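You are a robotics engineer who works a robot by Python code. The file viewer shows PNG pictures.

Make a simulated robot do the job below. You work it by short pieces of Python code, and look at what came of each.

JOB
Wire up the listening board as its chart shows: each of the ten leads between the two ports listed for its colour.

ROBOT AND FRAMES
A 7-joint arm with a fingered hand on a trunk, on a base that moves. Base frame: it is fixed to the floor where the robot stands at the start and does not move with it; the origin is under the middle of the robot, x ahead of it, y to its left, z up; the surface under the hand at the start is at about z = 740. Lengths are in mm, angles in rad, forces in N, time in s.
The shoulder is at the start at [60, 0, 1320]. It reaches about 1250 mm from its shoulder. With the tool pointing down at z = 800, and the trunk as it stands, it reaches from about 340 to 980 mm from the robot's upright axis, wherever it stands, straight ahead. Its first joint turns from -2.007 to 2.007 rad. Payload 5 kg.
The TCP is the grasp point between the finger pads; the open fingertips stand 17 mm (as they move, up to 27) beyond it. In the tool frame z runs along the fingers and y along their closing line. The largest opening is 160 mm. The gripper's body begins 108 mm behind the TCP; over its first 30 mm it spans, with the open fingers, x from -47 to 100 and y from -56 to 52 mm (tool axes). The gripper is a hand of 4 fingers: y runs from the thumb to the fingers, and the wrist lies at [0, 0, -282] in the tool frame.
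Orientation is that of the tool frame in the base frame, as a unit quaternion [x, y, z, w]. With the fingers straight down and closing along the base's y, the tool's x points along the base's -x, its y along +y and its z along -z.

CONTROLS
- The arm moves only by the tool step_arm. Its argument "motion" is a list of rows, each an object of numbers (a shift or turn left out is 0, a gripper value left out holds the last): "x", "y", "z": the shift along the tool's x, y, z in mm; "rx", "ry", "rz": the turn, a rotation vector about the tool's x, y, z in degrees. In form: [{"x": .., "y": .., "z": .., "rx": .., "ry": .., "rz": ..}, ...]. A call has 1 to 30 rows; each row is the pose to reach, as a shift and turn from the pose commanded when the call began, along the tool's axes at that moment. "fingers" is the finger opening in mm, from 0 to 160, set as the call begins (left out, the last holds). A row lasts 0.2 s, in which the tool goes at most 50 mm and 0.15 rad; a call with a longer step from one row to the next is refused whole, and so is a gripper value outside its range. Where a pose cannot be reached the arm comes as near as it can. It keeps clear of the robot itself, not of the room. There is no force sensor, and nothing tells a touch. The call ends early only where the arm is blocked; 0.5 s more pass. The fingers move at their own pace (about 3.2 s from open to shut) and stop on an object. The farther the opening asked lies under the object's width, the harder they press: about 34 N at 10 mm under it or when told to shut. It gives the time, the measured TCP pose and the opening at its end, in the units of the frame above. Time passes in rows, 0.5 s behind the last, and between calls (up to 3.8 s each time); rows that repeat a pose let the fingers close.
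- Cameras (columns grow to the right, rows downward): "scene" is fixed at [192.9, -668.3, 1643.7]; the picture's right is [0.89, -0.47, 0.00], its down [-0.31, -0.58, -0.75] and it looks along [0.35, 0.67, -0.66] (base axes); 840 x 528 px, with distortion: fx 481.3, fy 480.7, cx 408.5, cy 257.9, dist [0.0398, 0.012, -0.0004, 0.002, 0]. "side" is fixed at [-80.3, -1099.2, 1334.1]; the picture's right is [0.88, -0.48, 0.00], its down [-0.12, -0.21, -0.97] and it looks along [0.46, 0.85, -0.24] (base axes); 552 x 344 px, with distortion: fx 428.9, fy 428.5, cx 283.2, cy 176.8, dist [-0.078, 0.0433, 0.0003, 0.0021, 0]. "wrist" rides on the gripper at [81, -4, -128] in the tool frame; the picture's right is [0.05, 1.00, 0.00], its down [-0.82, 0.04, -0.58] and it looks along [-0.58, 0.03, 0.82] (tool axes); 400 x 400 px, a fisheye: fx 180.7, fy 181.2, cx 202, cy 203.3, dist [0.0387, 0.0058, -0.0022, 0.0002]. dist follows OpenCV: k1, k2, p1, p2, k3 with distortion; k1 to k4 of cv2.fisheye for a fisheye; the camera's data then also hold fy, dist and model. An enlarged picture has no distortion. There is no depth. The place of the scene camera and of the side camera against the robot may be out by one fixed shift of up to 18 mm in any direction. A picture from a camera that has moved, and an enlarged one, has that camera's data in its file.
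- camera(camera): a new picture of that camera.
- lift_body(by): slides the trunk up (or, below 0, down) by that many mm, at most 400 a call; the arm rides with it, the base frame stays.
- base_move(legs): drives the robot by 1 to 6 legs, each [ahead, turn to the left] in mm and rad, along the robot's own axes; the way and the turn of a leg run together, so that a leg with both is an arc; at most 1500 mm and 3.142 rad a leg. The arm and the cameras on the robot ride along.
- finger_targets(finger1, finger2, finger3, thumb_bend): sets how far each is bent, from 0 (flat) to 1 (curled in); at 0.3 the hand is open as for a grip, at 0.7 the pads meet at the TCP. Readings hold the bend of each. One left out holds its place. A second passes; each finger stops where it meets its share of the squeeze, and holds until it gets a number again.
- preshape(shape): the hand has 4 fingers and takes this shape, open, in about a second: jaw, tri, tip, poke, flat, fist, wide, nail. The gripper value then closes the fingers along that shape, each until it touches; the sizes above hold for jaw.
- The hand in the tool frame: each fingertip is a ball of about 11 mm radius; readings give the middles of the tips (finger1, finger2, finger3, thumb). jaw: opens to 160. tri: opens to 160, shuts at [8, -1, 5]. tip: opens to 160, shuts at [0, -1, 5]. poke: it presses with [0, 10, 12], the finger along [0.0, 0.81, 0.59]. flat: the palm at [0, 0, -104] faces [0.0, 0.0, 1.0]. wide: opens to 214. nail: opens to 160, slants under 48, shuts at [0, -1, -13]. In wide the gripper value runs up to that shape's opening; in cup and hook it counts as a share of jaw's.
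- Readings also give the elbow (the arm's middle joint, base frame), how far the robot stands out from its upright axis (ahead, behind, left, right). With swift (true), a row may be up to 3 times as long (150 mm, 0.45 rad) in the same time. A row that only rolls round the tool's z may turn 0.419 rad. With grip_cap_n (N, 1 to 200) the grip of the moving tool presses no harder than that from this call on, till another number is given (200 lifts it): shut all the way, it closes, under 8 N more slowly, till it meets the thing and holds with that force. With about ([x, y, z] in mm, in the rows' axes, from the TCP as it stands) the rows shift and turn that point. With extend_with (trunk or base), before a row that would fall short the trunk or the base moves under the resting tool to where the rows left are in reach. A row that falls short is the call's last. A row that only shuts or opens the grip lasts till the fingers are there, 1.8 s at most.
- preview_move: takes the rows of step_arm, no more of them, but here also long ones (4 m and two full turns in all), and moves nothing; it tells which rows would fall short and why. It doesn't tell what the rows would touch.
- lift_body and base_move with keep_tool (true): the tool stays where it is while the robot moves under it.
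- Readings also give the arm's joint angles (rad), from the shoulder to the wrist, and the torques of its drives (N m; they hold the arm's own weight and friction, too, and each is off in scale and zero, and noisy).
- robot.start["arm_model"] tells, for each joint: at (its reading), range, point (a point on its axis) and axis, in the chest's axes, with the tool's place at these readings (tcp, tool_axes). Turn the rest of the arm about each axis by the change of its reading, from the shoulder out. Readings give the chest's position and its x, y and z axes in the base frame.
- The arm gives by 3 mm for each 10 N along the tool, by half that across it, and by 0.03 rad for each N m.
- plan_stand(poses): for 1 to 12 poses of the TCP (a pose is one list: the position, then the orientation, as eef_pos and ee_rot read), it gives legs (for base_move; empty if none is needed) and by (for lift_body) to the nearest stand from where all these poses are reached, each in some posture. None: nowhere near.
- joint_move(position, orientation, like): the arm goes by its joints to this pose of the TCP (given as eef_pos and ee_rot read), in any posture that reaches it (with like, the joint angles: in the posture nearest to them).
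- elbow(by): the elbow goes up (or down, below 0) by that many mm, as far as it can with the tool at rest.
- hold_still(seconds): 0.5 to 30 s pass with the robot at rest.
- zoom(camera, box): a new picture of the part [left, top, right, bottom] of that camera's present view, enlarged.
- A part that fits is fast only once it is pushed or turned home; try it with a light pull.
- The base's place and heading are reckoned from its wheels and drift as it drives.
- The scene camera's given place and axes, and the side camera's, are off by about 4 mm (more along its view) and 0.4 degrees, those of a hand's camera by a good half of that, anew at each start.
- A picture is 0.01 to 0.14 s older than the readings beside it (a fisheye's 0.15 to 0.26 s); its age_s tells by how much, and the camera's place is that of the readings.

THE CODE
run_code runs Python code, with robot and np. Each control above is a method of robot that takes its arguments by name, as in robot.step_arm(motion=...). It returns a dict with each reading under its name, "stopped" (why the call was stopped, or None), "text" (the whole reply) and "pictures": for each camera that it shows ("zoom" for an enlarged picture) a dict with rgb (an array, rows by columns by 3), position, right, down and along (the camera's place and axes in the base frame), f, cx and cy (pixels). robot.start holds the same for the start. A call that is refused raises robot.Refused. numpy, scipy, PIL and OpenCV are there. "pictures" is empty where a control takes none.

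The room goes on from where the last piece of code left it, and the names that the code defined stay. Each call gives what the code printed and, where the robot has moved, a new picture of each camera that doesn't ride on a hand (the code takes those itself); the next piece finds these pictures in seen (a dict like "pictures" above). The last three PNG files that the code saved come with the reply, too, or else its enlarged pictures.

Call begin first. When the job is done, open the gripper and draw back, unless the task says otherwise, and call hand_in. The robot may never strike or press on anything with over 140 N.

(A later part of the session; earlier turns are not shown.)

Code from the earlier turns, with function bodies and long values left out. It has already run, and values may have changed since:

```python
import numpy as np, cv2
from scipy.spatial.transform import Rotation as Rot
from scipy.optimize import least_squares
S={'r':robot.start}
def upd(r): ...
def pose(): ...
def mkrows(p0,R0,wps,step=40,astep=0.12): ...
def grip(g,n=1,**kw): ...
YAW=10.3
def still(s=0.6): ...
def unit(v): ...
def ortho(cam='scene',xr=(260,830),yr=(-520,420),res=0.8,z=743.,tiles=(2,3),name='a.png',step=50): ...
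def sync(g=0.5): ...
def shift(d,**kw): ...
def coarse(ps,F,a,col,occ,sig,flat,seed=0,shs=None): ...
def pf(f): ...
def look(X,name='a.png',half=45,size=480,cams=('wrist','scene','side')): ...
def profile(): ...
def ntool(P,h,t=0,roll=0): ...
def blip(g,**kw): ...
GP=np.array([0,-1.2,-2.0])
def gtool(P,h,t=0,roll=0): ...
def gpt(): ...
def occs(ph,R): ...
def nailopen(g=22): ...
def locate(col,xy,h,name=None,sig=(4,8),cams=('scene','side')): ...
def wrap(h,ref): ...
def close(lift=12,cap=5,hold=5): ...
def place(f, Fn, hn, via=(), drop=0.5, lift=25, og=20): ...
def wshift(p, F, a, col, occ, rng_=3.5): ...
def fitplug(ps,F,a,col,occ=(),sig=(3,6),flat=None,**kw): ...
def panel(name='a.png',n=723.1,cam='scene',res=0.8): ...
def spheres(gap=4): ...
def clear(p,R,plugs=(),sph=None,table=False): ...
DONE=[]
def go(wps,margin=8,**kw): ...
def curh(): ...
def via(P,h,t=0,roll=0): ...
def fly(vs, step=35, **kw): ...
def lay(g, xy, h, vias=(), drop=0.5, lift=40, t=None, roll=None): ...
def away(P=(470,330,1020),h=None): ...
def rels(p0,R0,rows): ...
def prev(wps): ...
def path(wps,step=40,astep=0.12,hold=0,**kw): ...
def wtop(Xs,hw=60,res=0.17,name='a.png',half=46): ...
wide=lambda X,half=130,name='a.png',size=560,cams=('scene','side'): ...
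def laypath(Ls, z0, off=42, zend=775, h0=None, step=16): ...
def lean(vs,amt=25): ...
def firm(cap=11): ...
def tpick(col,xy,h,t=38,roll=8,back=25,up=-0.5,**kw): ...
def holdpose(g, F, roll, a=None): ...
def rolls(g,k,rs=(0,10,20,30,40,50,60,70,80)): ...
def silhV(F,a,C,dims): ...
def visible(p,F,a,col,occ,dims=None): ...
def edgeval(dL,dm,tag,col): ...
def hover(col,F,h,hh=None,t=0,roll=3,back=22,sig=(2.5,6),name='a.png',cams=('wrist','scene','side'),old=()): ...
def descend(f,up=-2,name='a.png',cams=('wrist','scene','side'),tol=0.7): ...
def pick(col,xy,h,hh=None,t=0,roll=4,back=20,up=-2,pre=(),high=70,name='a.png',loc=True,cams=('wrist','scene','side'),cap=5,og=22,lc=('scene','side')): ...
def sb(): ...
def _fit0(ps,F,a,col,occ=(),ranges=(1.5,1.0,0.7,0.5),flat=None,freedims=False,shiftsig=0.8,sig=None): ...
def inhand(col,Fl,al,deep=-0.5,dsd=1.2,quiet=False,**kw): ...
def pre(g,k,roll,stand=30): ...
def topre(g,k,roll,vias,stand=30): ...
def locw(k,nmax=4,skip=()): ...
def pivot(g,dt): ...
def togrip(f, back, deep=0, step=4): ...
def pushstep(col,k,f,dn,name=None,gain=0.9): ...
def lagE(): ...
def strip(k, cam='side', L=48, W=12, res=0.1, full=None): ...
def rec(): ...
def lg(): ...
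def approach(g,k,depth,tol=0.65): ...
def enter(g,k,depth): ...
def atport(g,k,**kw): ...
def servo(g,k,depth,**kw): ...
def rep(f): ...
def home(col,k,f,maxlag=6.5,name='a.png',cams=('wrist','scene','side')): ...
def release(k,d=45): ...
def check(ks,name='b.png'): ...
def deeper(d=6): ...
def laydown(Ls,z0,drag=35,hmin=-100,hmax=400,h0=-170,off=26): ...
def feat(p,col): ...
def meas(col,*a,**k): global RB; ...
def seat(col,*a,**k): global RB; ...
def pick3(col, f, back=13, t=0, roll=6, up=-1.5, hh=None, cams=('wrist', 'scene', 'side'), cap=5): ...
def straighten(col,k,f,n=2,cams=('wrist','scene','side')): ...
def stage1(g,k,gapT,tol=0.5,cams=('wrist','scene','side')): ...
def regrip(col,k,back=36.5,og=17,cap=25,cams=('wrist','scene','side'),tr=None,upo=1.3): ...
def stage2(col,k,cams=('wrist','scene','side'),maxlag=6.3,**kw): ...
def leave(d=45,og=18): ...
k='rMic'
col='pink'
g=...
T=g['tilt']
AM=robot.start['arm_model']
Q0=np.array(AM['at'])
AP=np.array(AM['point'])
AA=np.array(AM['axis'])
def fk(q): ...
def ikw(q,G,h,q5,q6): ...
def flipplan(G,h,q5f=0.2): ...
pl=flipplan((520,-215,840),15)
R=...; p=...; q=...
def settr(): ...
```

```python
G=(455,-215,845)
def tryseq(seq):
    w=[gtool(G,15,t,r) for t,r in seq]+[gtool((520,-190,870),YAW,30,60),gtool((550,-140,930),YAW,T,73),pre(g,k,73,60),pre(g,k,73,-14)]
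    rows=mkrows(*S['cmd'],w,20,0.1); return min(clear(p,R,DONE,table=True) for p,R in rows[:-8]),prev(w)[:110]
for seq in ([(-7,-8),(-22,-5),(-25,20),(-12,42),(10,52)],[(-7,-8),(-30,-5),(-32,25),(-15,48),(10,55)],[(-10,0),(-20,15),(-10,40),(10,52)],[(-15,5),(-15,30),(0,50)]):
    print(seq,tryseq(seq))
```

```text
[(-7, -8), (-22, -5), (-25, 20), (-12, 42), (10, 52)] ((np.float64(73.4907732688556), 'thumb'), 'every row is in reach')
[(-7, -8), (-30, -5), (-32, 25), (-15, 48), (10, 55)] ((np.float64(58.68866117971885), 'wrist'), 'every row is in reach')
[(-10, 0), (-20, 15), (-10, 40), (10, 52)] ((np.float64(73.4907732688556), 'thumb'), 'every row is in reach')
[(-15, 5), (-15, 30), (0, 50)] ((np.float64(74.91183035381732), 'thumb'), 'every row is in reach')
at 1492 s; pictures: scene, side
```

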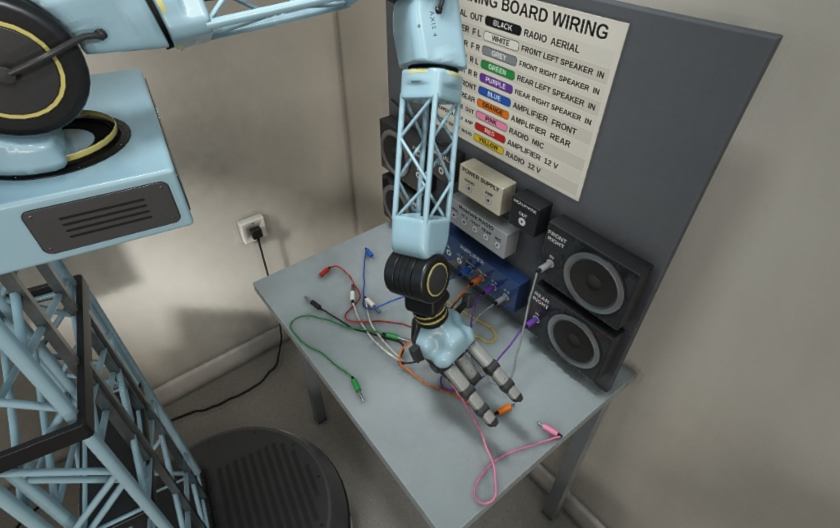

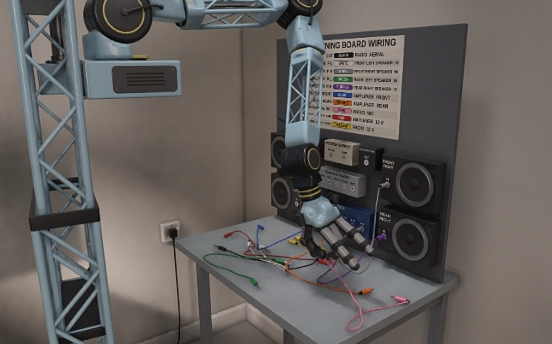

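```python
for t,r in [(-10,0),(-20,15),(-10,40),(10,52)]:
    fly([via(G,15,t,r)],step=15); print(S['r']['joint angles'],S['r']['elbow'])
topre(g,k,73,[via((520,-190,870),YAW,30,60),via((550,-140,930),YAW,T,73),via((580,-80,965),YAW,T,73)],stand=22)
print(S['r']['elbow'],S['r']['joint angles'])
g=atport(g,k,sig=(1.5,6))
```

```text
[0.37, 1.25, -0.052, 1.986, 2.211, -0.077, -1.29] [514.8, -178.1, 1585.4]
[0.033, 1.318, -0.227, 1.948, 2.314, -0.187, -1.066] [554.3, -25.8, 1556.0]
[-0.705, 1.682, -0.639, 2.04, 2.553, 0.145, -0.576] [451.5, 299.9, 1384.4]
Traceback (most recent call last):
  File "code172", line 2, in <module>
    fly([via(G,15,t,r)],step=15); print(S['r']['joint angles'],S['r']['elbow'])
    ~~~^^^^^^^^^^^^^^^^^^^^^^^^^
  File "code37", line 45, in fly
    r=go(wps,step=step,**kw); S['h']=h0; S['tr']=(t0,r0); return r
  File "code37", line 31, in go
    if not t.startswith('every'): raise RuntimeError(t)
                                  ^^^^^^^^^^^^^^^^^^^^^
RuntimeError: would fall short: row 1 (row 1: the arm would meet the robot's body; short by 1.0 mm and 0.314 rad; another posture of the arm reaches the last pose; with extend_with the robot looks for a place from which the rows are in reach)
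at 1497 s; pictures: scene, side
```

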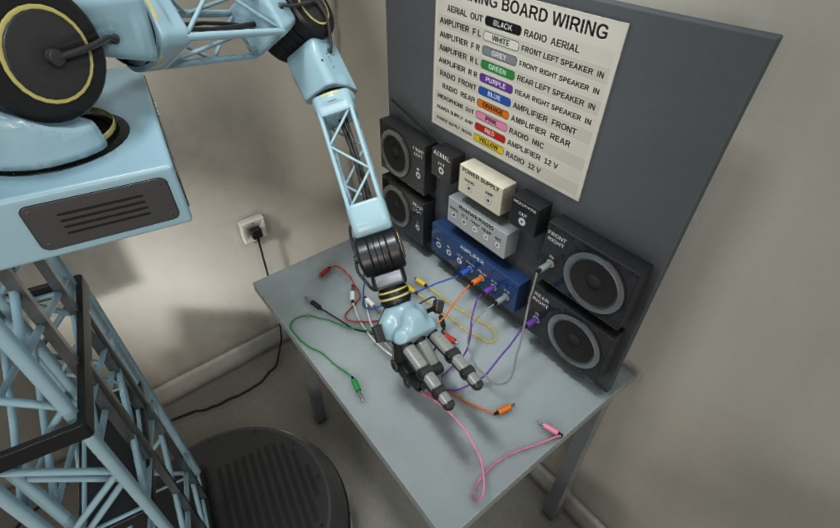

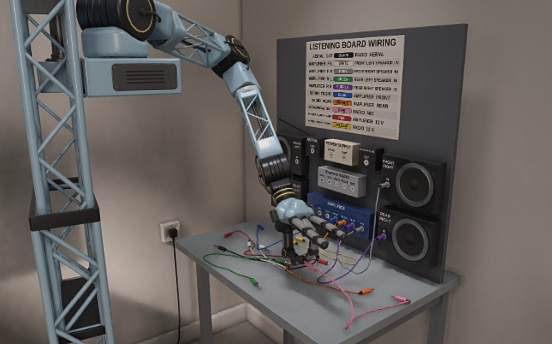

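```python
fly([via(G,15,-22,38)],step=15); print(S['r']['joint angles'],S['r']['elbow'])
r=upd(robot.elbow(by=400)); print(r['joint angles'],r['elbow'])
print(tryseq([(-10,45),(10,52)]))
```

```text
[-0.398, 1.515, -0.435, 1.913, 2.363, -0.25, -0.63] [530.4, 178.5, 1463.7]
[-0.281, 1.515, -0.325, 1.869, 2.044, -0.356, -0.367] [544.2, 126.4, 1481.9]
((np.float64(73.4907732688556), 'thumb'), 'every row is in reach')
at 1500 s; pictures: scene, side
```

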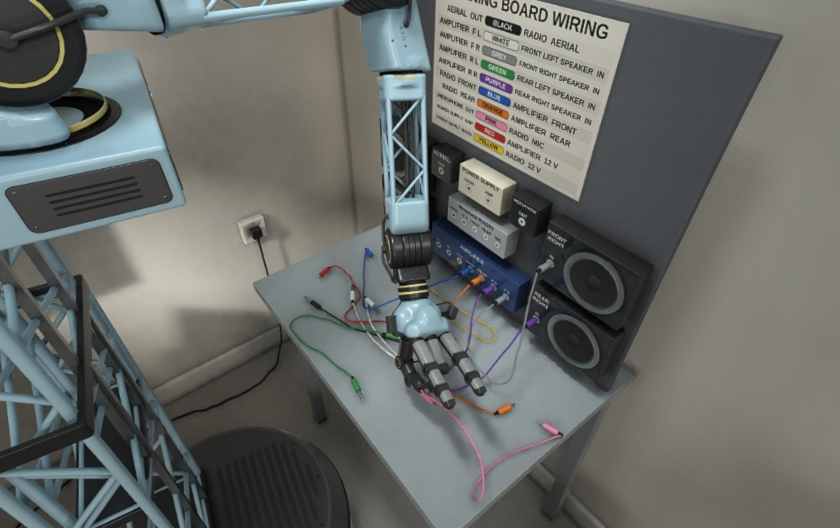

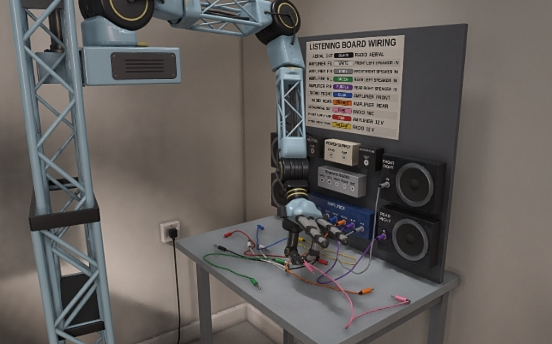

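```python
for P,t,r in [((470,-215,855),-24,55),((490,-215,870),-15,70),((510,-205,880),0,73),((530,-190,890),20,73)]:
    fly([via(P,15,t,r)],step=15); print(S['r']['joint angles'],S['r']['elbow'])
    assert S['r']['joint angles'][5]<-0.2
topre(g,k,73,[via((550,-140,930),YAW,T,73),via((580,-80,965),YAW,T,73)],stand=22)
print(S['r']['elbow'],S['r']['joint angles'])
g=atport(g,k,sig=(1.5,6))
```

```text
[-0.375, 1.6, -0.311, 1.759, 2.161, -0.642, -0.278] [530.9, 167.0, 1443.3]
[-0.592, 1.73, -0.41, 1.73, 2.155, -0.717, -0.058] [474.5, 255.7, 1379.8]
[-0.742, 1.791, -0.45, 1.817, 1.868, -0.674, 0.302] [424.7, 308.6, 1352.0]
[-0.744, 1.815, -0.401, 1.941, 1.328, -0.908, 0.812] [418.7, 308.1, 1337.2]
[412.9, 347.7, 1441.0] [-0.813, 1.6, -0.426, 1.902, 1.239, -0.997, 0.66]
tip [-22.6  -6.9  -2.7] front [-36.3  -4.4  -1.4] dir u -10.4 z -5.3 | back 26.4 deep -2.8 lat -0.5 tilt 51.7 yaw -1.9 q 29/47 56/63 29/65 ['rMic', 'rR', 'rF', 'psA', 0.0]
at 1511 s; pictures: scene, side, a.png
```

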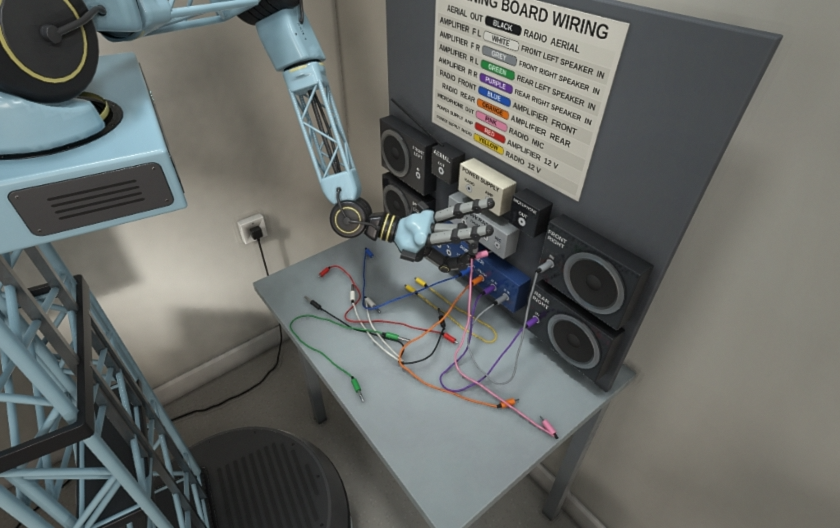

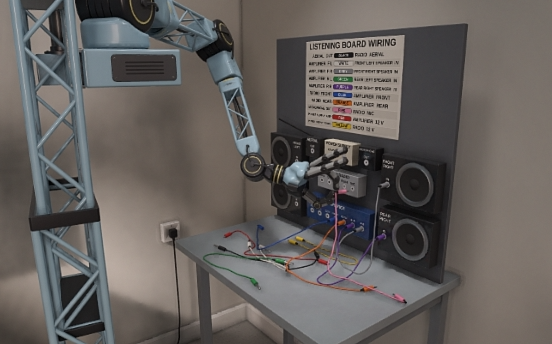

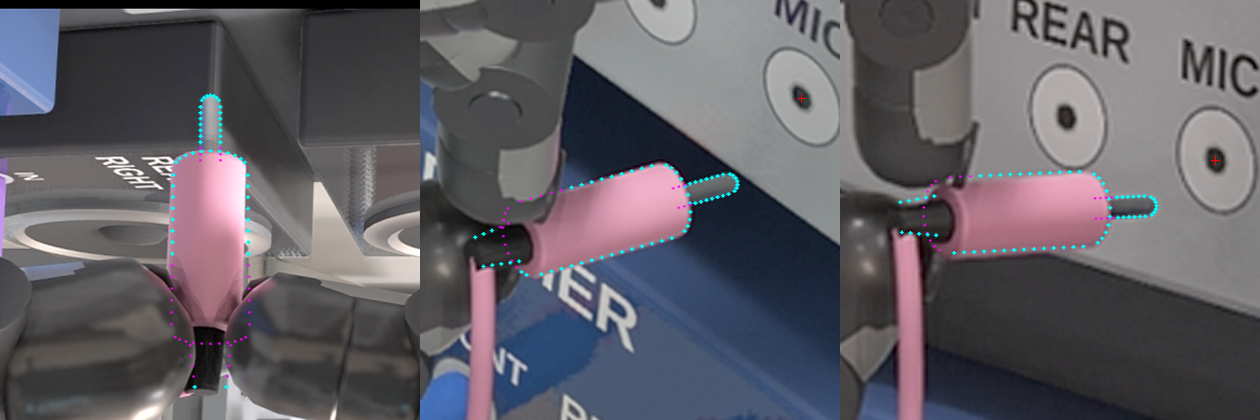

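```python
for i in range(2): g=atport(g,k,sig=(1.5,4),name=None)
servo(g,k,-15,gain=1.0); sync(0.5); g=atport(g,k,sig=(1,3)); rolls(g,k,(60,73,80)); sb()
```

```text
tip [-22.6  -6.8  -2.8] front [-36.3  -4.4  -1.5] dir u -9.8 z -5.3 | back 26.3 deep -3.1 lat -0.5 tilt 51.1 yaw -2.1 q 26/45 61/63 40/65 ['rMic', 'rR', 'rF', 'psA', 0.0]
tip [-22.6  -6.9  -2.8] front [-36.3  -4.4  -1.5] dir u -9.9 z -5.3 | back 26.3 deep -3.1 lat -0.5 tilt 51.1 yaw -2.1 q 28/45 61/64 38/65 ['rMic', 'rR', 'rF', 'psA', 0.01]
tip [-14.5  -0.7  -0.2] front [-28.5  -0.6  -0.1] dir u -0.3 z -0.4 | back 26.3 deep -3.0 lat -0.5 tilt 51.4 yaw -2.0 q 30/50 58/62 38/61 ['rMic', 'rR', 'rF', 'psA', 0.04]
60: 12.5 f1 | 12.5 f1 | vis [26, 61]
73: 15.3 f1 | 15.3 f1 | vis [61, 62]
80: 12.5 f1 | 12.5 f1 | vis [63, 62]
t 1512.3 [0.0, 0.74, 0.08, 0.59] [[126, -16], [11, -12], [116, -6], [-17, -14]]
at 1512 s; pictures: scene, side, a.png
```

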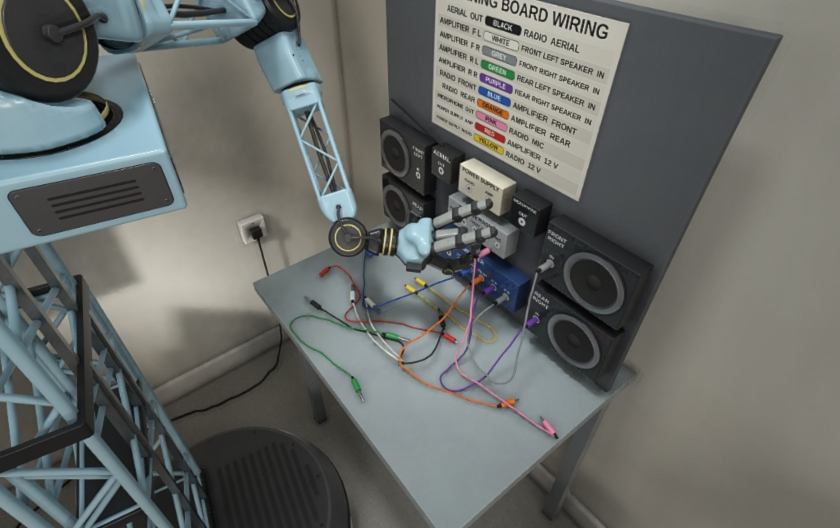

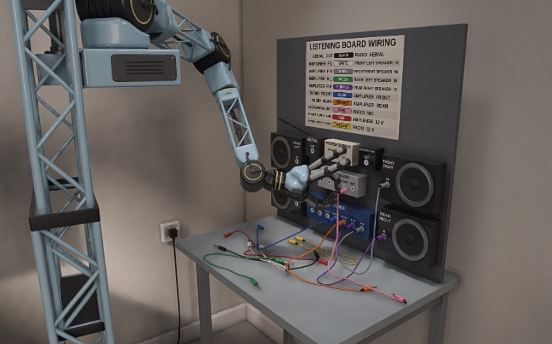

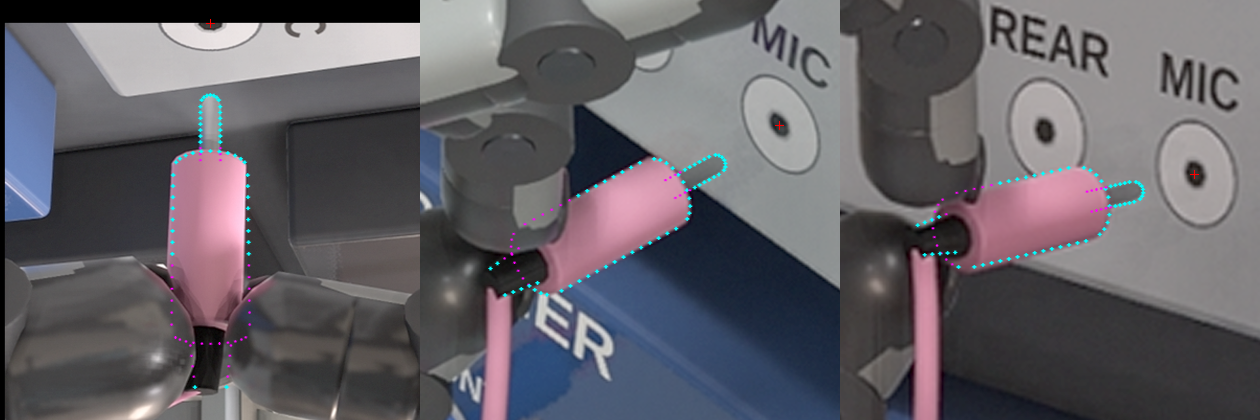

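```python
S['tr']=(48,73)
f=stage1(g,k,5.5)
```

```text
tip [-3.2  1.  -0.8] front [-17.2   0.7  -0.8] dir u 1.3 z -0.2 | back 26.5 deep -3.1 lat -0.6 tilt 50.4 yaw -2.8 q 22/50 54/64 44/63 ['rR', 'rF', 'psA', 'mic', 0.03]
tip [-1.8  0.6 -0.9] front [-15.8   0.5  -0.9] dir u 0.5 z -0.1 | back 26.5 deep -3.3 lat -0.6 tilt 50.3 yaw -2.8 q 26/50 52/63 45/62 ['rR', 'rF', 'psA', 'mic', 0.03]
tip [-1.6 -1.1 -0.1] front [-15.6  -1.   -0. ] dir u -0.3 z -0.2 | back 26.4 deep -3.0 lat -0.6 tilt 50.6 yaw -2.8 q 23/49 56/61 45/60 ['rR', 'rF', 'psA', 'mic', 0.04]
tip [-2.4 -0.4  0.9] front [-16.4  -0.2   0.8] dir u -0.6 z 0.3 | back 26.3 deep -3.1 lat -0.6 tilt 50.8 yaw -2.2 q 24/50 56/61 52/61 ['rR', 'rF', 'psA', 'mic', 0.03]
tip [-2.3  0.4  0.3] front [-16.3   0.4   0.2] dir u -0.2 z 0.3 | back 26.4 deep -3.0 lat -0.6 tilt 51.1 yaw -2.1 q 23/50 55/61 51/62 ['rR', 'rF', 'psA', 'mic', 0.02]
lag [-0.6 -1.  -0.6]
tip [ 3.6  1.  -0.8] front [-10.3   0.5  -0.6] dir u 1.8 z -0.6 | back 26.2 deep -3.0 lat -0.5 tilt 49.4 yaw -3.6 q 20/36 43/47 38/47 ['rR', 'rF', 'psA', 'r12', 0.04]
seat: gap0 9.5 front [-10.1   0.1  -0.2] dir 0.2 1.6 37/38 41/45 36/46 grip [-36.4   1.7   1. ]
seat: gap0 7.2 front [-7.1  0.   0.2] dir 0.0 0.9 31/33 39/42 34/41 grip [-33.3   1.5   1.7]
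   back 26.2 lag [-0.4 -1.2 -0.2] dT [ 0.8 -0.8 -0.7 -0.4 -0.2 -0.6  0.1]
seat: gap0 6.2 front [-6.1 -0.   0.1] dir 0.3 1.1 31/31 41/42 36/42 grip [-33.    2.7   1.9]
   back 26.9 lag [-1.7 -0.7 -0.8] dT [-0.1 -1.6 -1.  -2.7 -0.5 -0.8  0.2]
at 1525 s; pictures: scene, side, a.png
```

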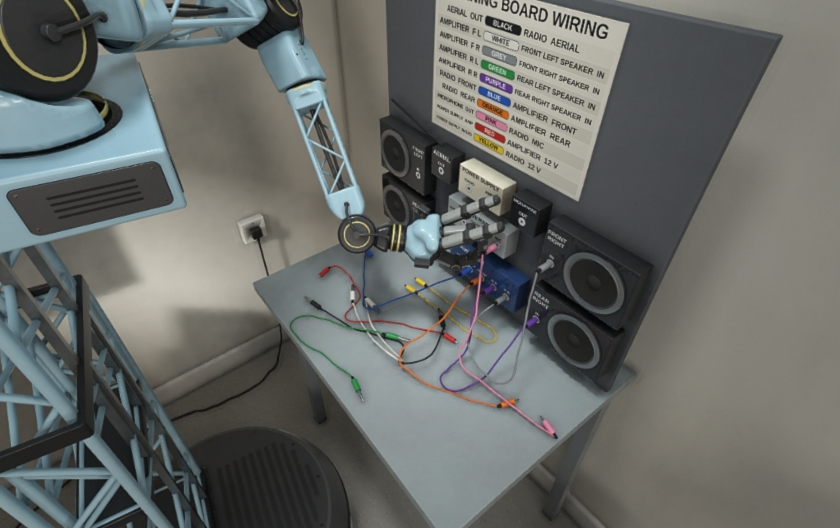

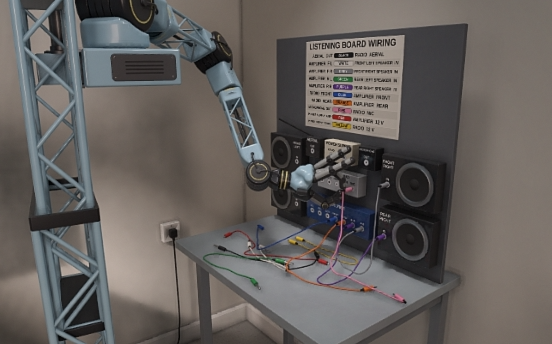

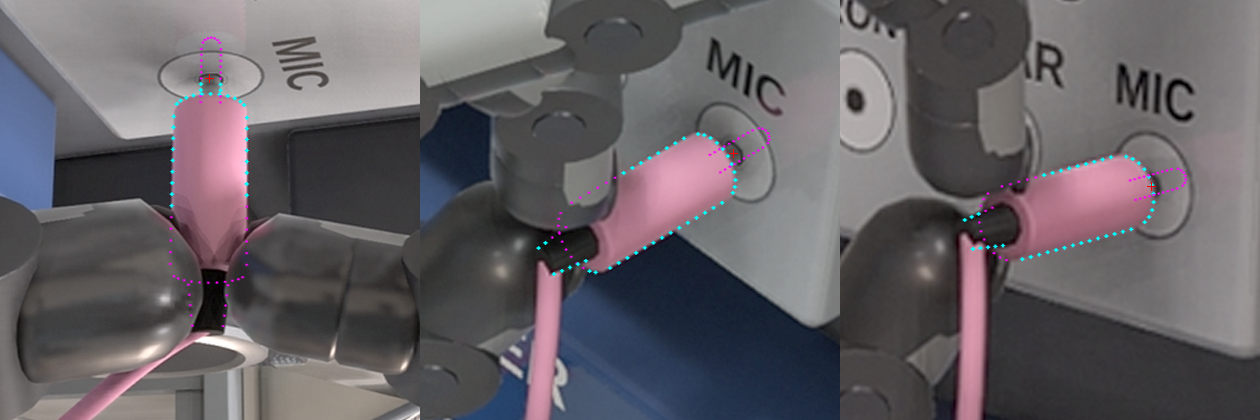

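```python
f=stage2(col,k,tr=(42,73))
```

```text
seat: gap0 5.5 front [-6.  -0.3  0.1] dir 1.5 0.4 52/59 48/49 49/55 grip [-31.2   2.8   1.9]
seat: gap0 5.5 front [-5.9 -0.3  0.1] dir 1.6 0.6 55/59 47/48 47/55 grip [-42.4   0.8   0.7]
seat: gap0 5.8 front [-5.9 -0.3 -0.1] dir 2.1 1.5 40/41 46/46 43/47 grip [-42.7   0.8   0.7]
   back 36.8 lag [-0.5  0.2  0.1] dT [ 0.4 -0.5 -0.7 -1.3 -0.2 -0.4  0.1]
seat: gap0 6.0 front [-5.9 -0.3  0.1] dir 1.7 0.6 43/43 46/46 41/48 grip [-42.8   1.2   1.4]
seat: gap0 6.0 front [-6.   0.   0.1] dir 0.0 0.9 43/43 46/46 43/47 grip [-42.9   2.6   1.3]
seat: gap0 5.8 front [-5.8 -0.1  0.1] dir 0.5 0.4 41/41 47/48 43/50 grip [-42.9   2.7   1.9]
   back 37.2 lag [-3.4 -1.4  0.2] dT [-0.3 -2.  -2.8 -2.6 -0.7 -0.9  0.2]
seat: gap0 4.2 front [-4.6  0.1  0.2] dir -0.3 0.1 38/40 47/48 44/51 grip [-41.8   3.6   2.1]
   back 37.2 lag [-5.5 -0.3  0.1] dT [-1.2 -3.9 -2.3 -4.9 -1.4 -1.2  0.1]
seat: gap0 1.0 front [-1.3  0.1  0. ] dir 0.2 0.9 33/37 44/45 42/47 grip [-38.3   3.    1.3]
   back 36.9 lag [-3.6 -0.5 -0.2] dT [-0.1 -3.1 -3.4 -5.1 -1.4 -1.4  0.1]
seat: gap0 1.0 front [ 0.3 -0.1  0.2] dir -0.4 1.6 22/26 35/35 30/36 grip [-37.3   2.6   1. ]
   back 37.6 lag [-3.9 -0.1 -1.2] dT [-1.4 -3.7 -1.9 -5.2 -1.3 -1.1  0.3]
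seat: gap0 1.0 front [ 0.2 -0.1  0.1] dir -0.1 1.6 24/26 35/35 32/36 grip [-37.4   2.4   0.9]
   back 37.6 lag [-6.  -0.3 -1.2] dT [-1.5 -4.6 -2.8 -6.5 -1.6 -1.4  0.1]
seat: gap0 1.0 front [ 0.4 -0.1  0.2] dir -0.1 0.6 26/28 33/34 30/36 grip [-37.3   2.4   1.5]
   back 37.7 lag [-9.4 -0.4 -0.6] dT [-2.3 -8.6 -4.7 -9.5 -2.8 -2.1  0.1]
at 1544 s; pictures: scene, side, a.png, b.png
```

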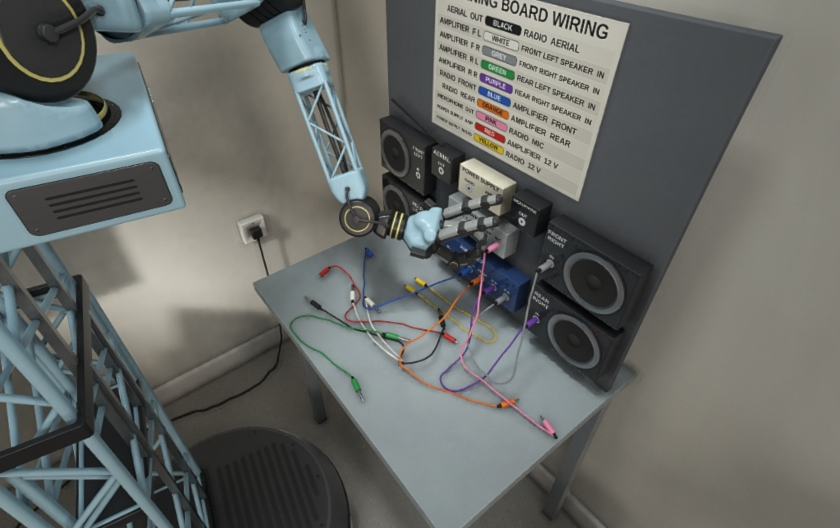

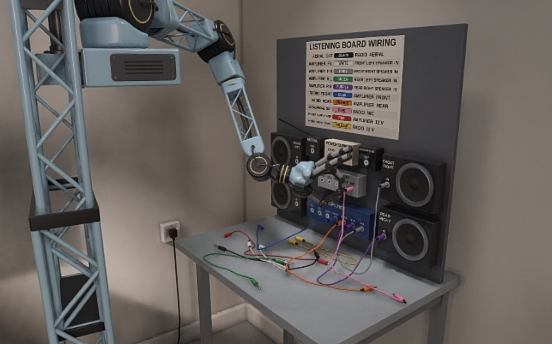

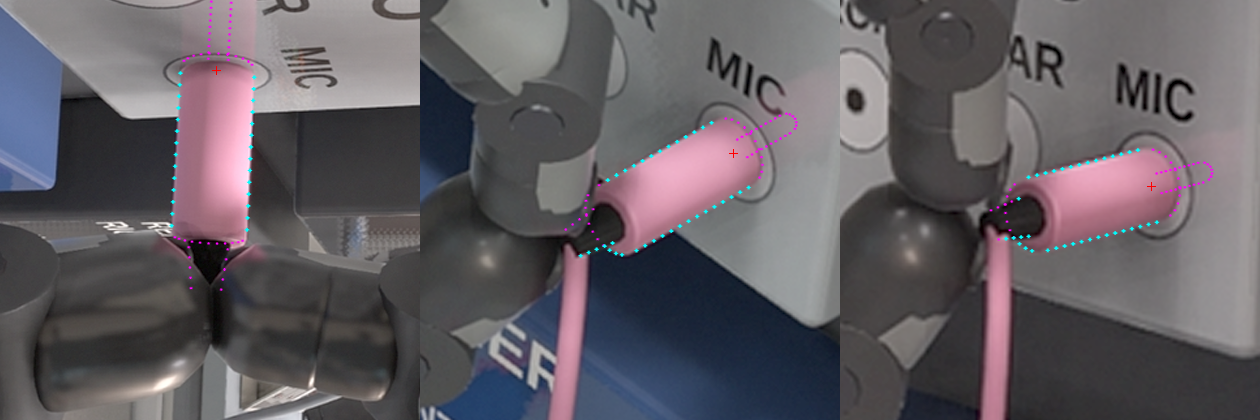

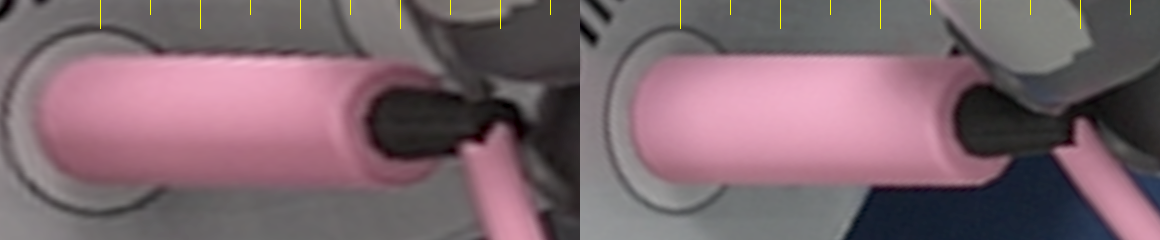

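```python
regrip.__defaults__=(36.5,17,25,('wrist','scene','side'),None,2.2)
def out(P=(450,330,1040)):
    p=gpt(); fly([via(p+[-70,30,20],YAW,25,50),via(P,0,10,10)],step=30); still(); sync(1); print(S['r']['elbow'],S['r']['joint angles'])
release(k); out()
check(DONE[-2:]); ortho(name='a.png')
```

```text
[362.4, 295.4, 1764.7] [-0.766, 0.916, 0.073, 2.133, 1.876, -0.319, 0.478]
at 1557 s; pictures: scene, side, b.png, a.png
```

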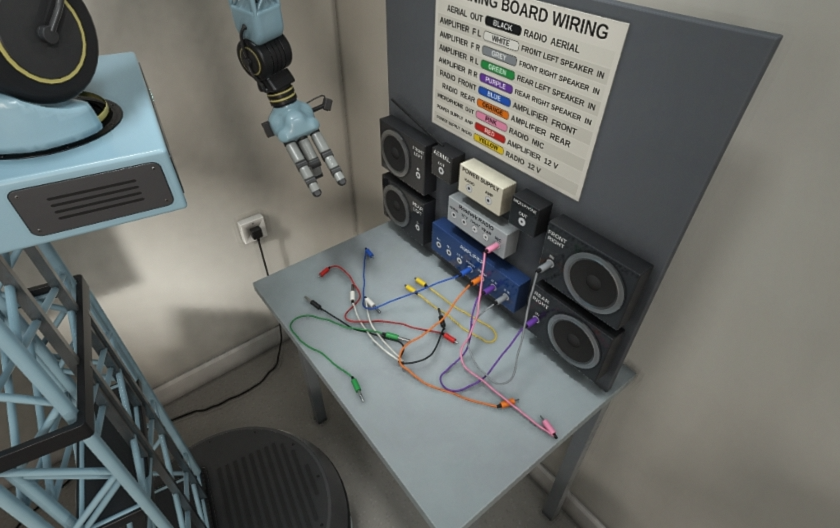

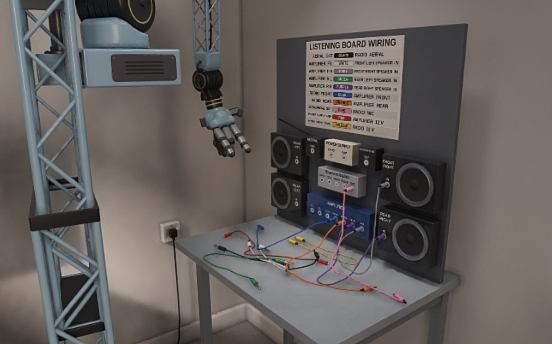

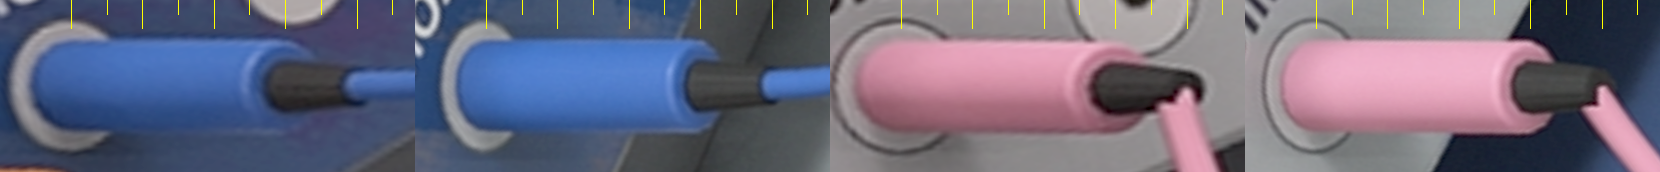

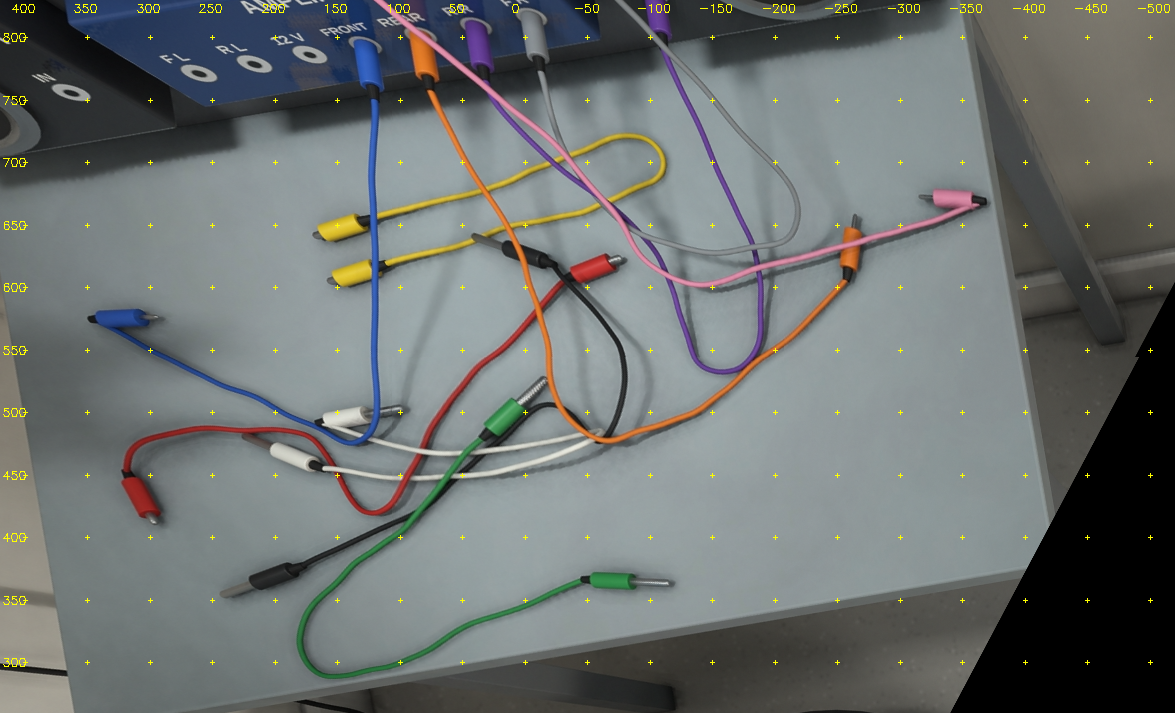

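```python
nailopen(22)
fly([via((480,0,1040),-30,5,8),via((560,-260,950),-85,0,6),via((640,-292,800),-85,0,4)],step=30); still(); sync(1); print(S['r']['elbow'],S['r']['joint angles'])
wtop([(645,-305,748)],hw=65,res=0.22,half=75); look(np.array([648,-300,748.]),'b.png',half=65,size=500,cams=('scene','side'))
```

```text
[557.4, -11.7, 1436.3] [-0.03, 1.609, -0.67, 1.428, 1.342, 0.684, 1.777]
at 1566 s; pictures: scene, side, a.png, b.png
```

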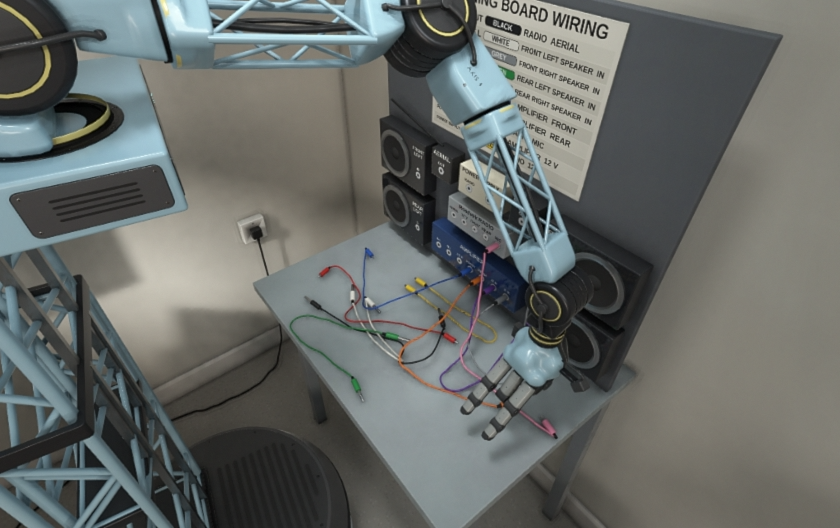

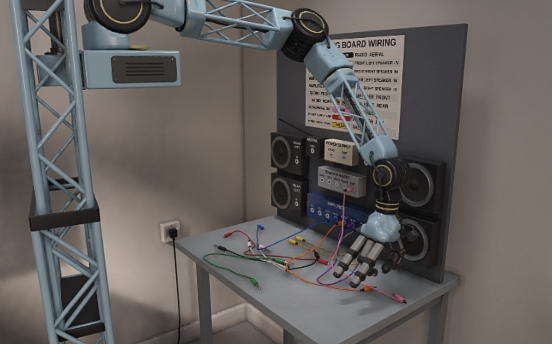

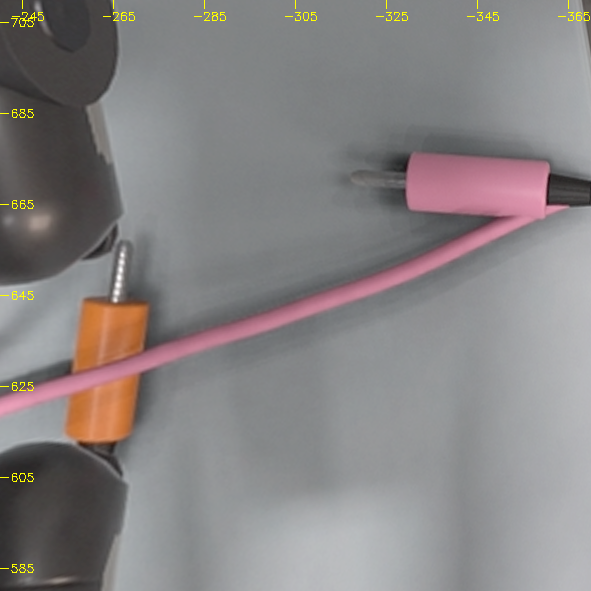

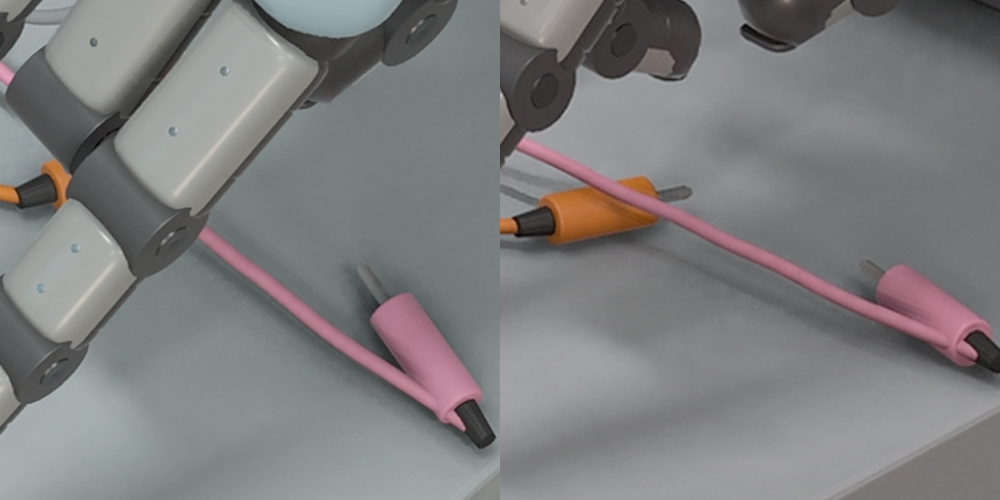

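```python
r=upd(robot.elbow(by=200)); print(r['elbow'],r['joint angles']); still(); sync(1)
nailopen(18)
fly([via((638.5,-297,765),-75,0,4)],step=10); still(); sync(1); fly([via((638.5,-297,745),-75,0,4)],step=6)
close(lift=14,cap=3); still(); look(gpt(),'b.png',half=50,size=450)
fly([via((600,-300,765),-85,0,4),via((548,-312,758),-100,0,4)],step=9); still()
wide((610,-300,750),half=110,size=600)
```

```text
[558.7, -50.0, 1465.5] [0.056, 1.557, -0.543, 1.422, 1.178, 0.578, 1.834]
t 1575.9 [0.07, 0.75, 0.07, 0.84] [[118, -9], [7, -11], [118, -9], [-13, -13]]
at 1580 s; pictures: scene, side, b.png, a.png
```

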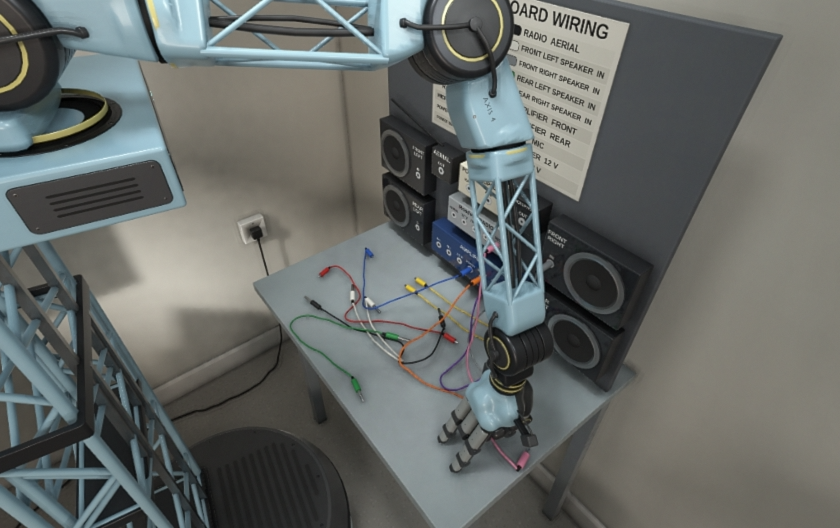

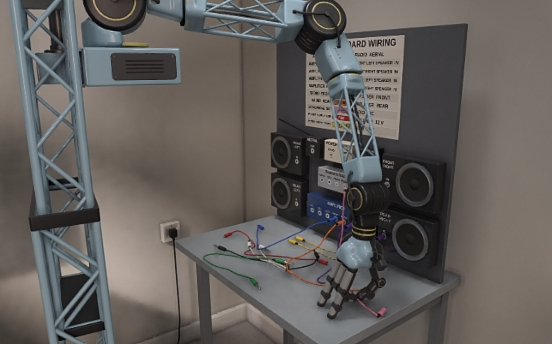

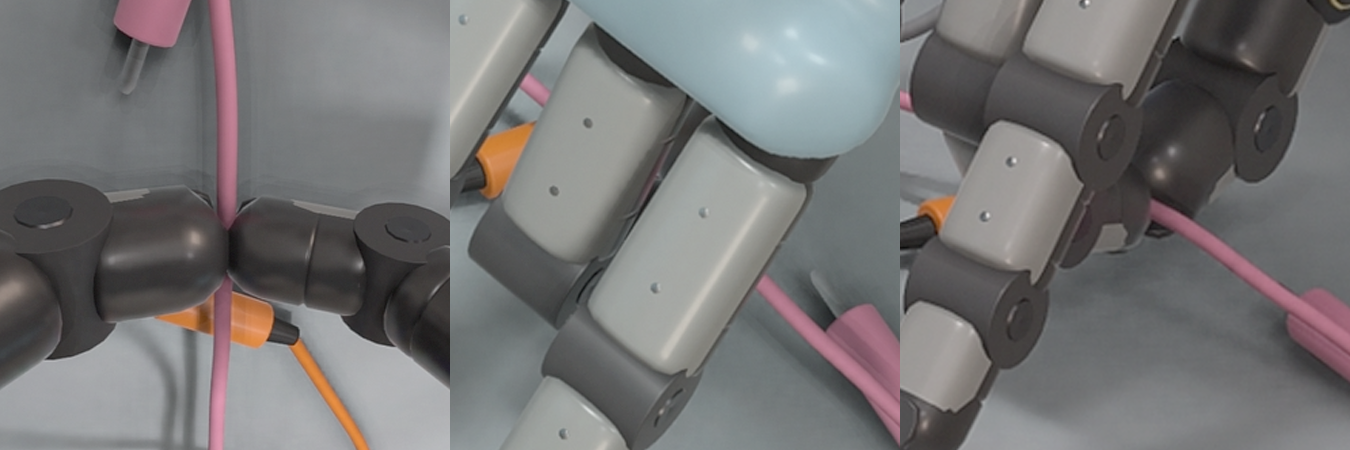

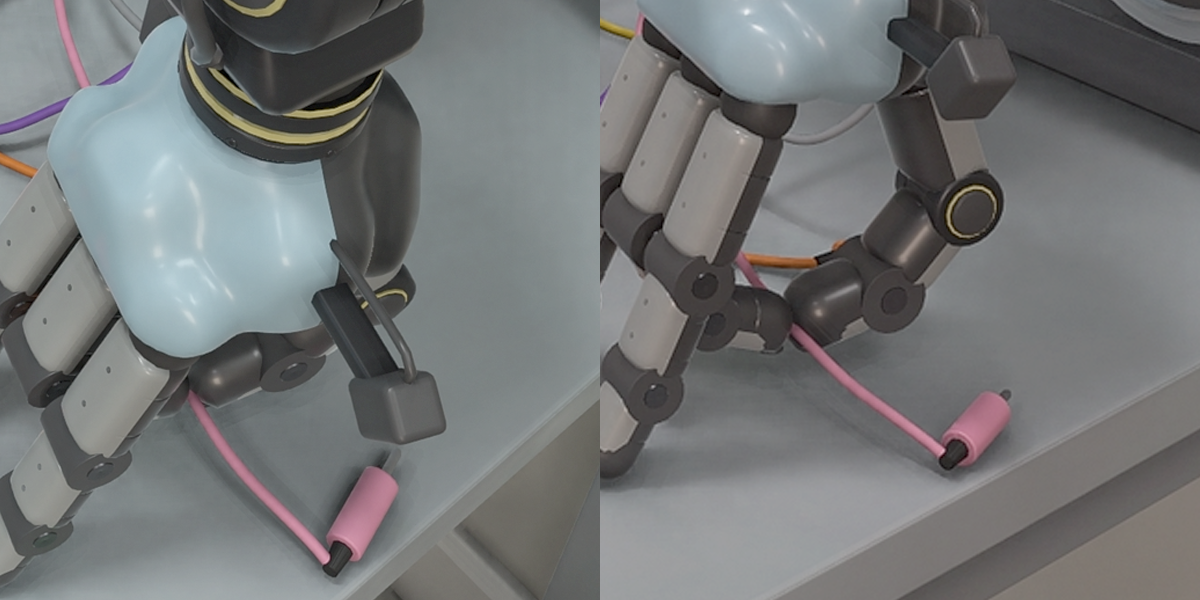

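```python
fly([via((500,-275,756),-85,0,4),via((490,-268,750),-75,0,4)],step=8); still()
grip(20,1,grip_cap_n=200); shift([0,0,40],step=10)
fly([via((470,-230,900),-50,5,6),via((460,100,1040),0,10,10)],step=30); still(); sync(1); print(S['r']['elbow'],S['r']['joint angles'])
ortho(xr=(300,830),yr=(-480,200),res=0.8,tiles=(2,2),name='a.png')
```

```text
[319.4, 376.9, 1699.4] [-1.021, 1.086, -0.616, 2.412, 2.334, 0.405, -0.113]
at 1590 s; pictures: scene, side, a.png
```

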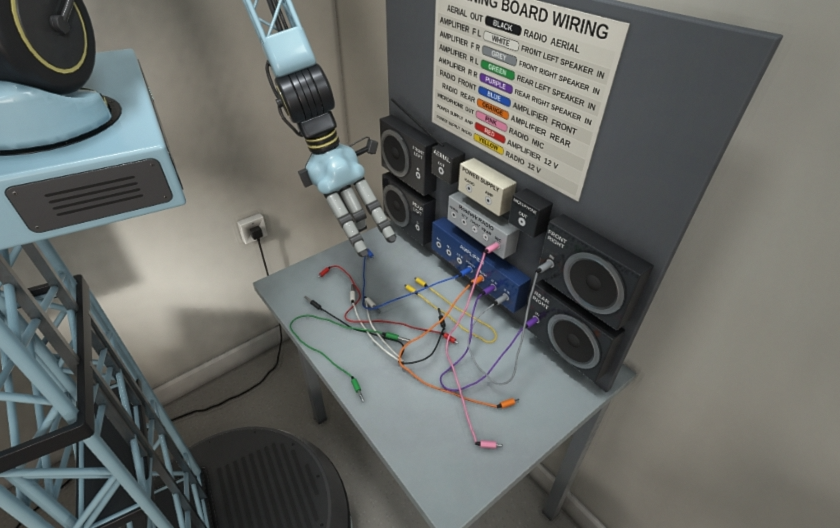

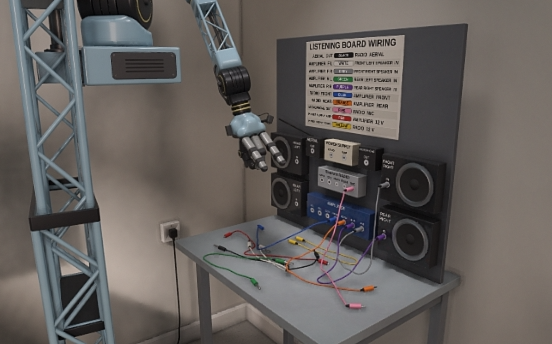

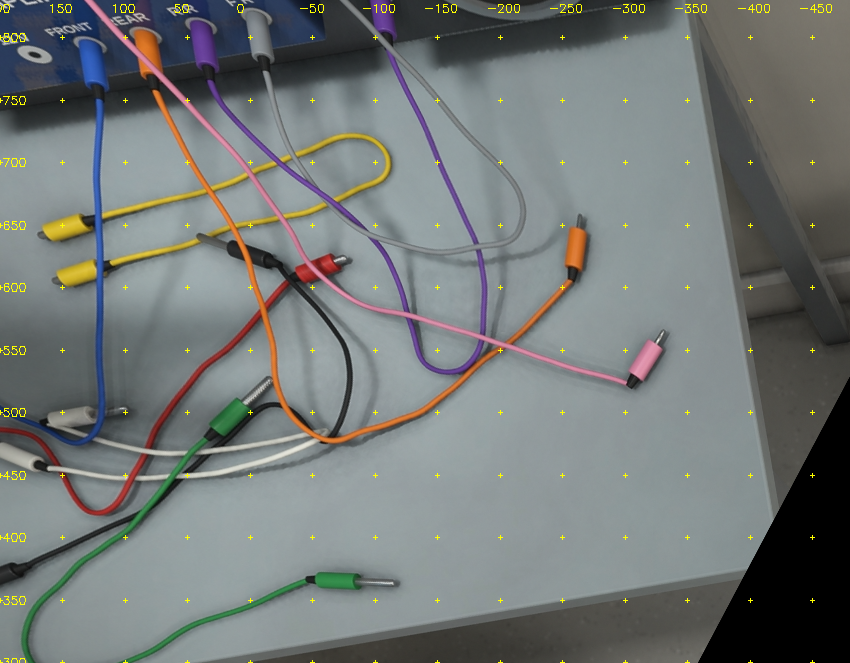

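```python
def repost(P,h,t,roll,like):
    p,R=gtool(P,h,t,roll); r=upd(robot.joint_move(position=[float(x) for x in p],orientation=[float(x) for x in R.as_quat()],like=like))
    S['cmd']=(p,R); S['h']=h; S['tr']=(t,roll); still(); print(sync(1),S['r']['elbow'],S['r']['joint angles'])
repost((480,60,1040),-10,25,8,[0.0,1.1,0.0,2.2,0.2,-0.9,0.3])
print(S['r']['chest position'],S['r']['trunk travel left (down, up)'])
```

```text
(array([ 0.5,  0.6, -0.3]), array([-0. , -0.1, -0.3])) [519.0, -132.6, 1656.6] [0.328, 1.189, 0.623, 2.489, 0.764, -1.143, 0.935]
[-0.9, 0.3, 1500.5] [-854.0, 136.0]
at 1598 s; pictures: scene, side
```

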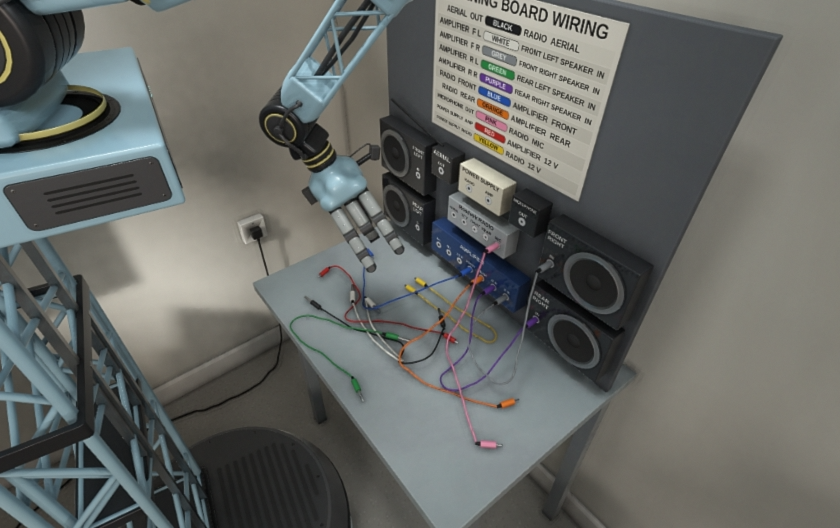

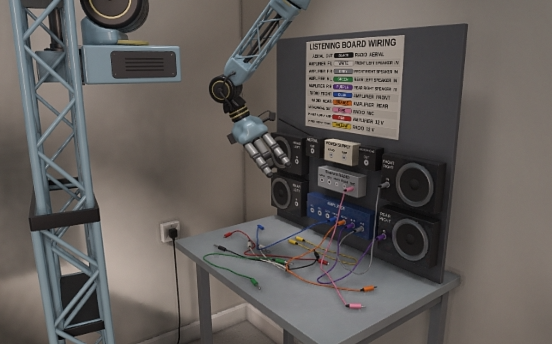

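```python
k='mic'; col='pink'
g=tpick(col,(552,-325),-32,back=25,roll=8,t=39,og=20,pre=[via((480,-200,1000),-25,35,8),via((510,-300,870),-32,39,8)])
rolls(g,k,(60,65,70,75,80,85)); print(S['r']['joint angles'])
```

```text
pink F [ 553.6 -325.3  746. ] h -32.3 e 0.0 q ['59/87', '66/87'] sh [] sd [0.1 0.1 0.1 0.4 0.2]
pink F [ 553.6 -325.3  746. ] h -32.3 e -0.0 q ['58/80', '59/87', '62/87'] sh [0.2 0.1 0.1] sd [0.1 0.1 0.1 0.2 0.2]
descend  [-1.3  0.6  0.7] 68/85 [ 1.5 -1.   0.9] 64/81 [ 0.1 -1.1  0.3] 55/85
t 1610.5 [0.15, 0.74, 0.15, 0.59] [[109, -2], [12, -12], [109, -2], [-17, -14]]
inhand: back 24.5 deep -0.9 lat -0.6 tilt 39.4 yaw -0.3 q 49/63 52/55 5/9 F [ 554.1 -324.9  755.7]
t 1613.6 [0.0, 0.74, 0.08, 0.59] [[126, -16], [12, -12], [116, -7], [-17, -13]]
inhand: back 24.4 deep -0.4 lat -0.4 tilt 39.0 yaw 0.3 q 44/57 50/55 13/15 F [ 553.5 -325.8  756.8]
60: 19.6 thumb | 27.2 cam | vis [56, 58]
65: 19.6 thumb | 21.9 cam | vis [60, 58]
70: 19.5 cam | 19.5 cam | vis [60, 58]
75: 19.5 cam | 19.5 cam | vis [61, 57]
80: 19.5 cam | 19.5 cam | vis [61, 58]
85: 19.5 cam | 19.5 cam | vis [61, 57]
[0.791, 1.662, 0.213, 1.829, 0.134, -1.047, 1.096]
at 1614 s; pictures: scene, side, a.png
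```

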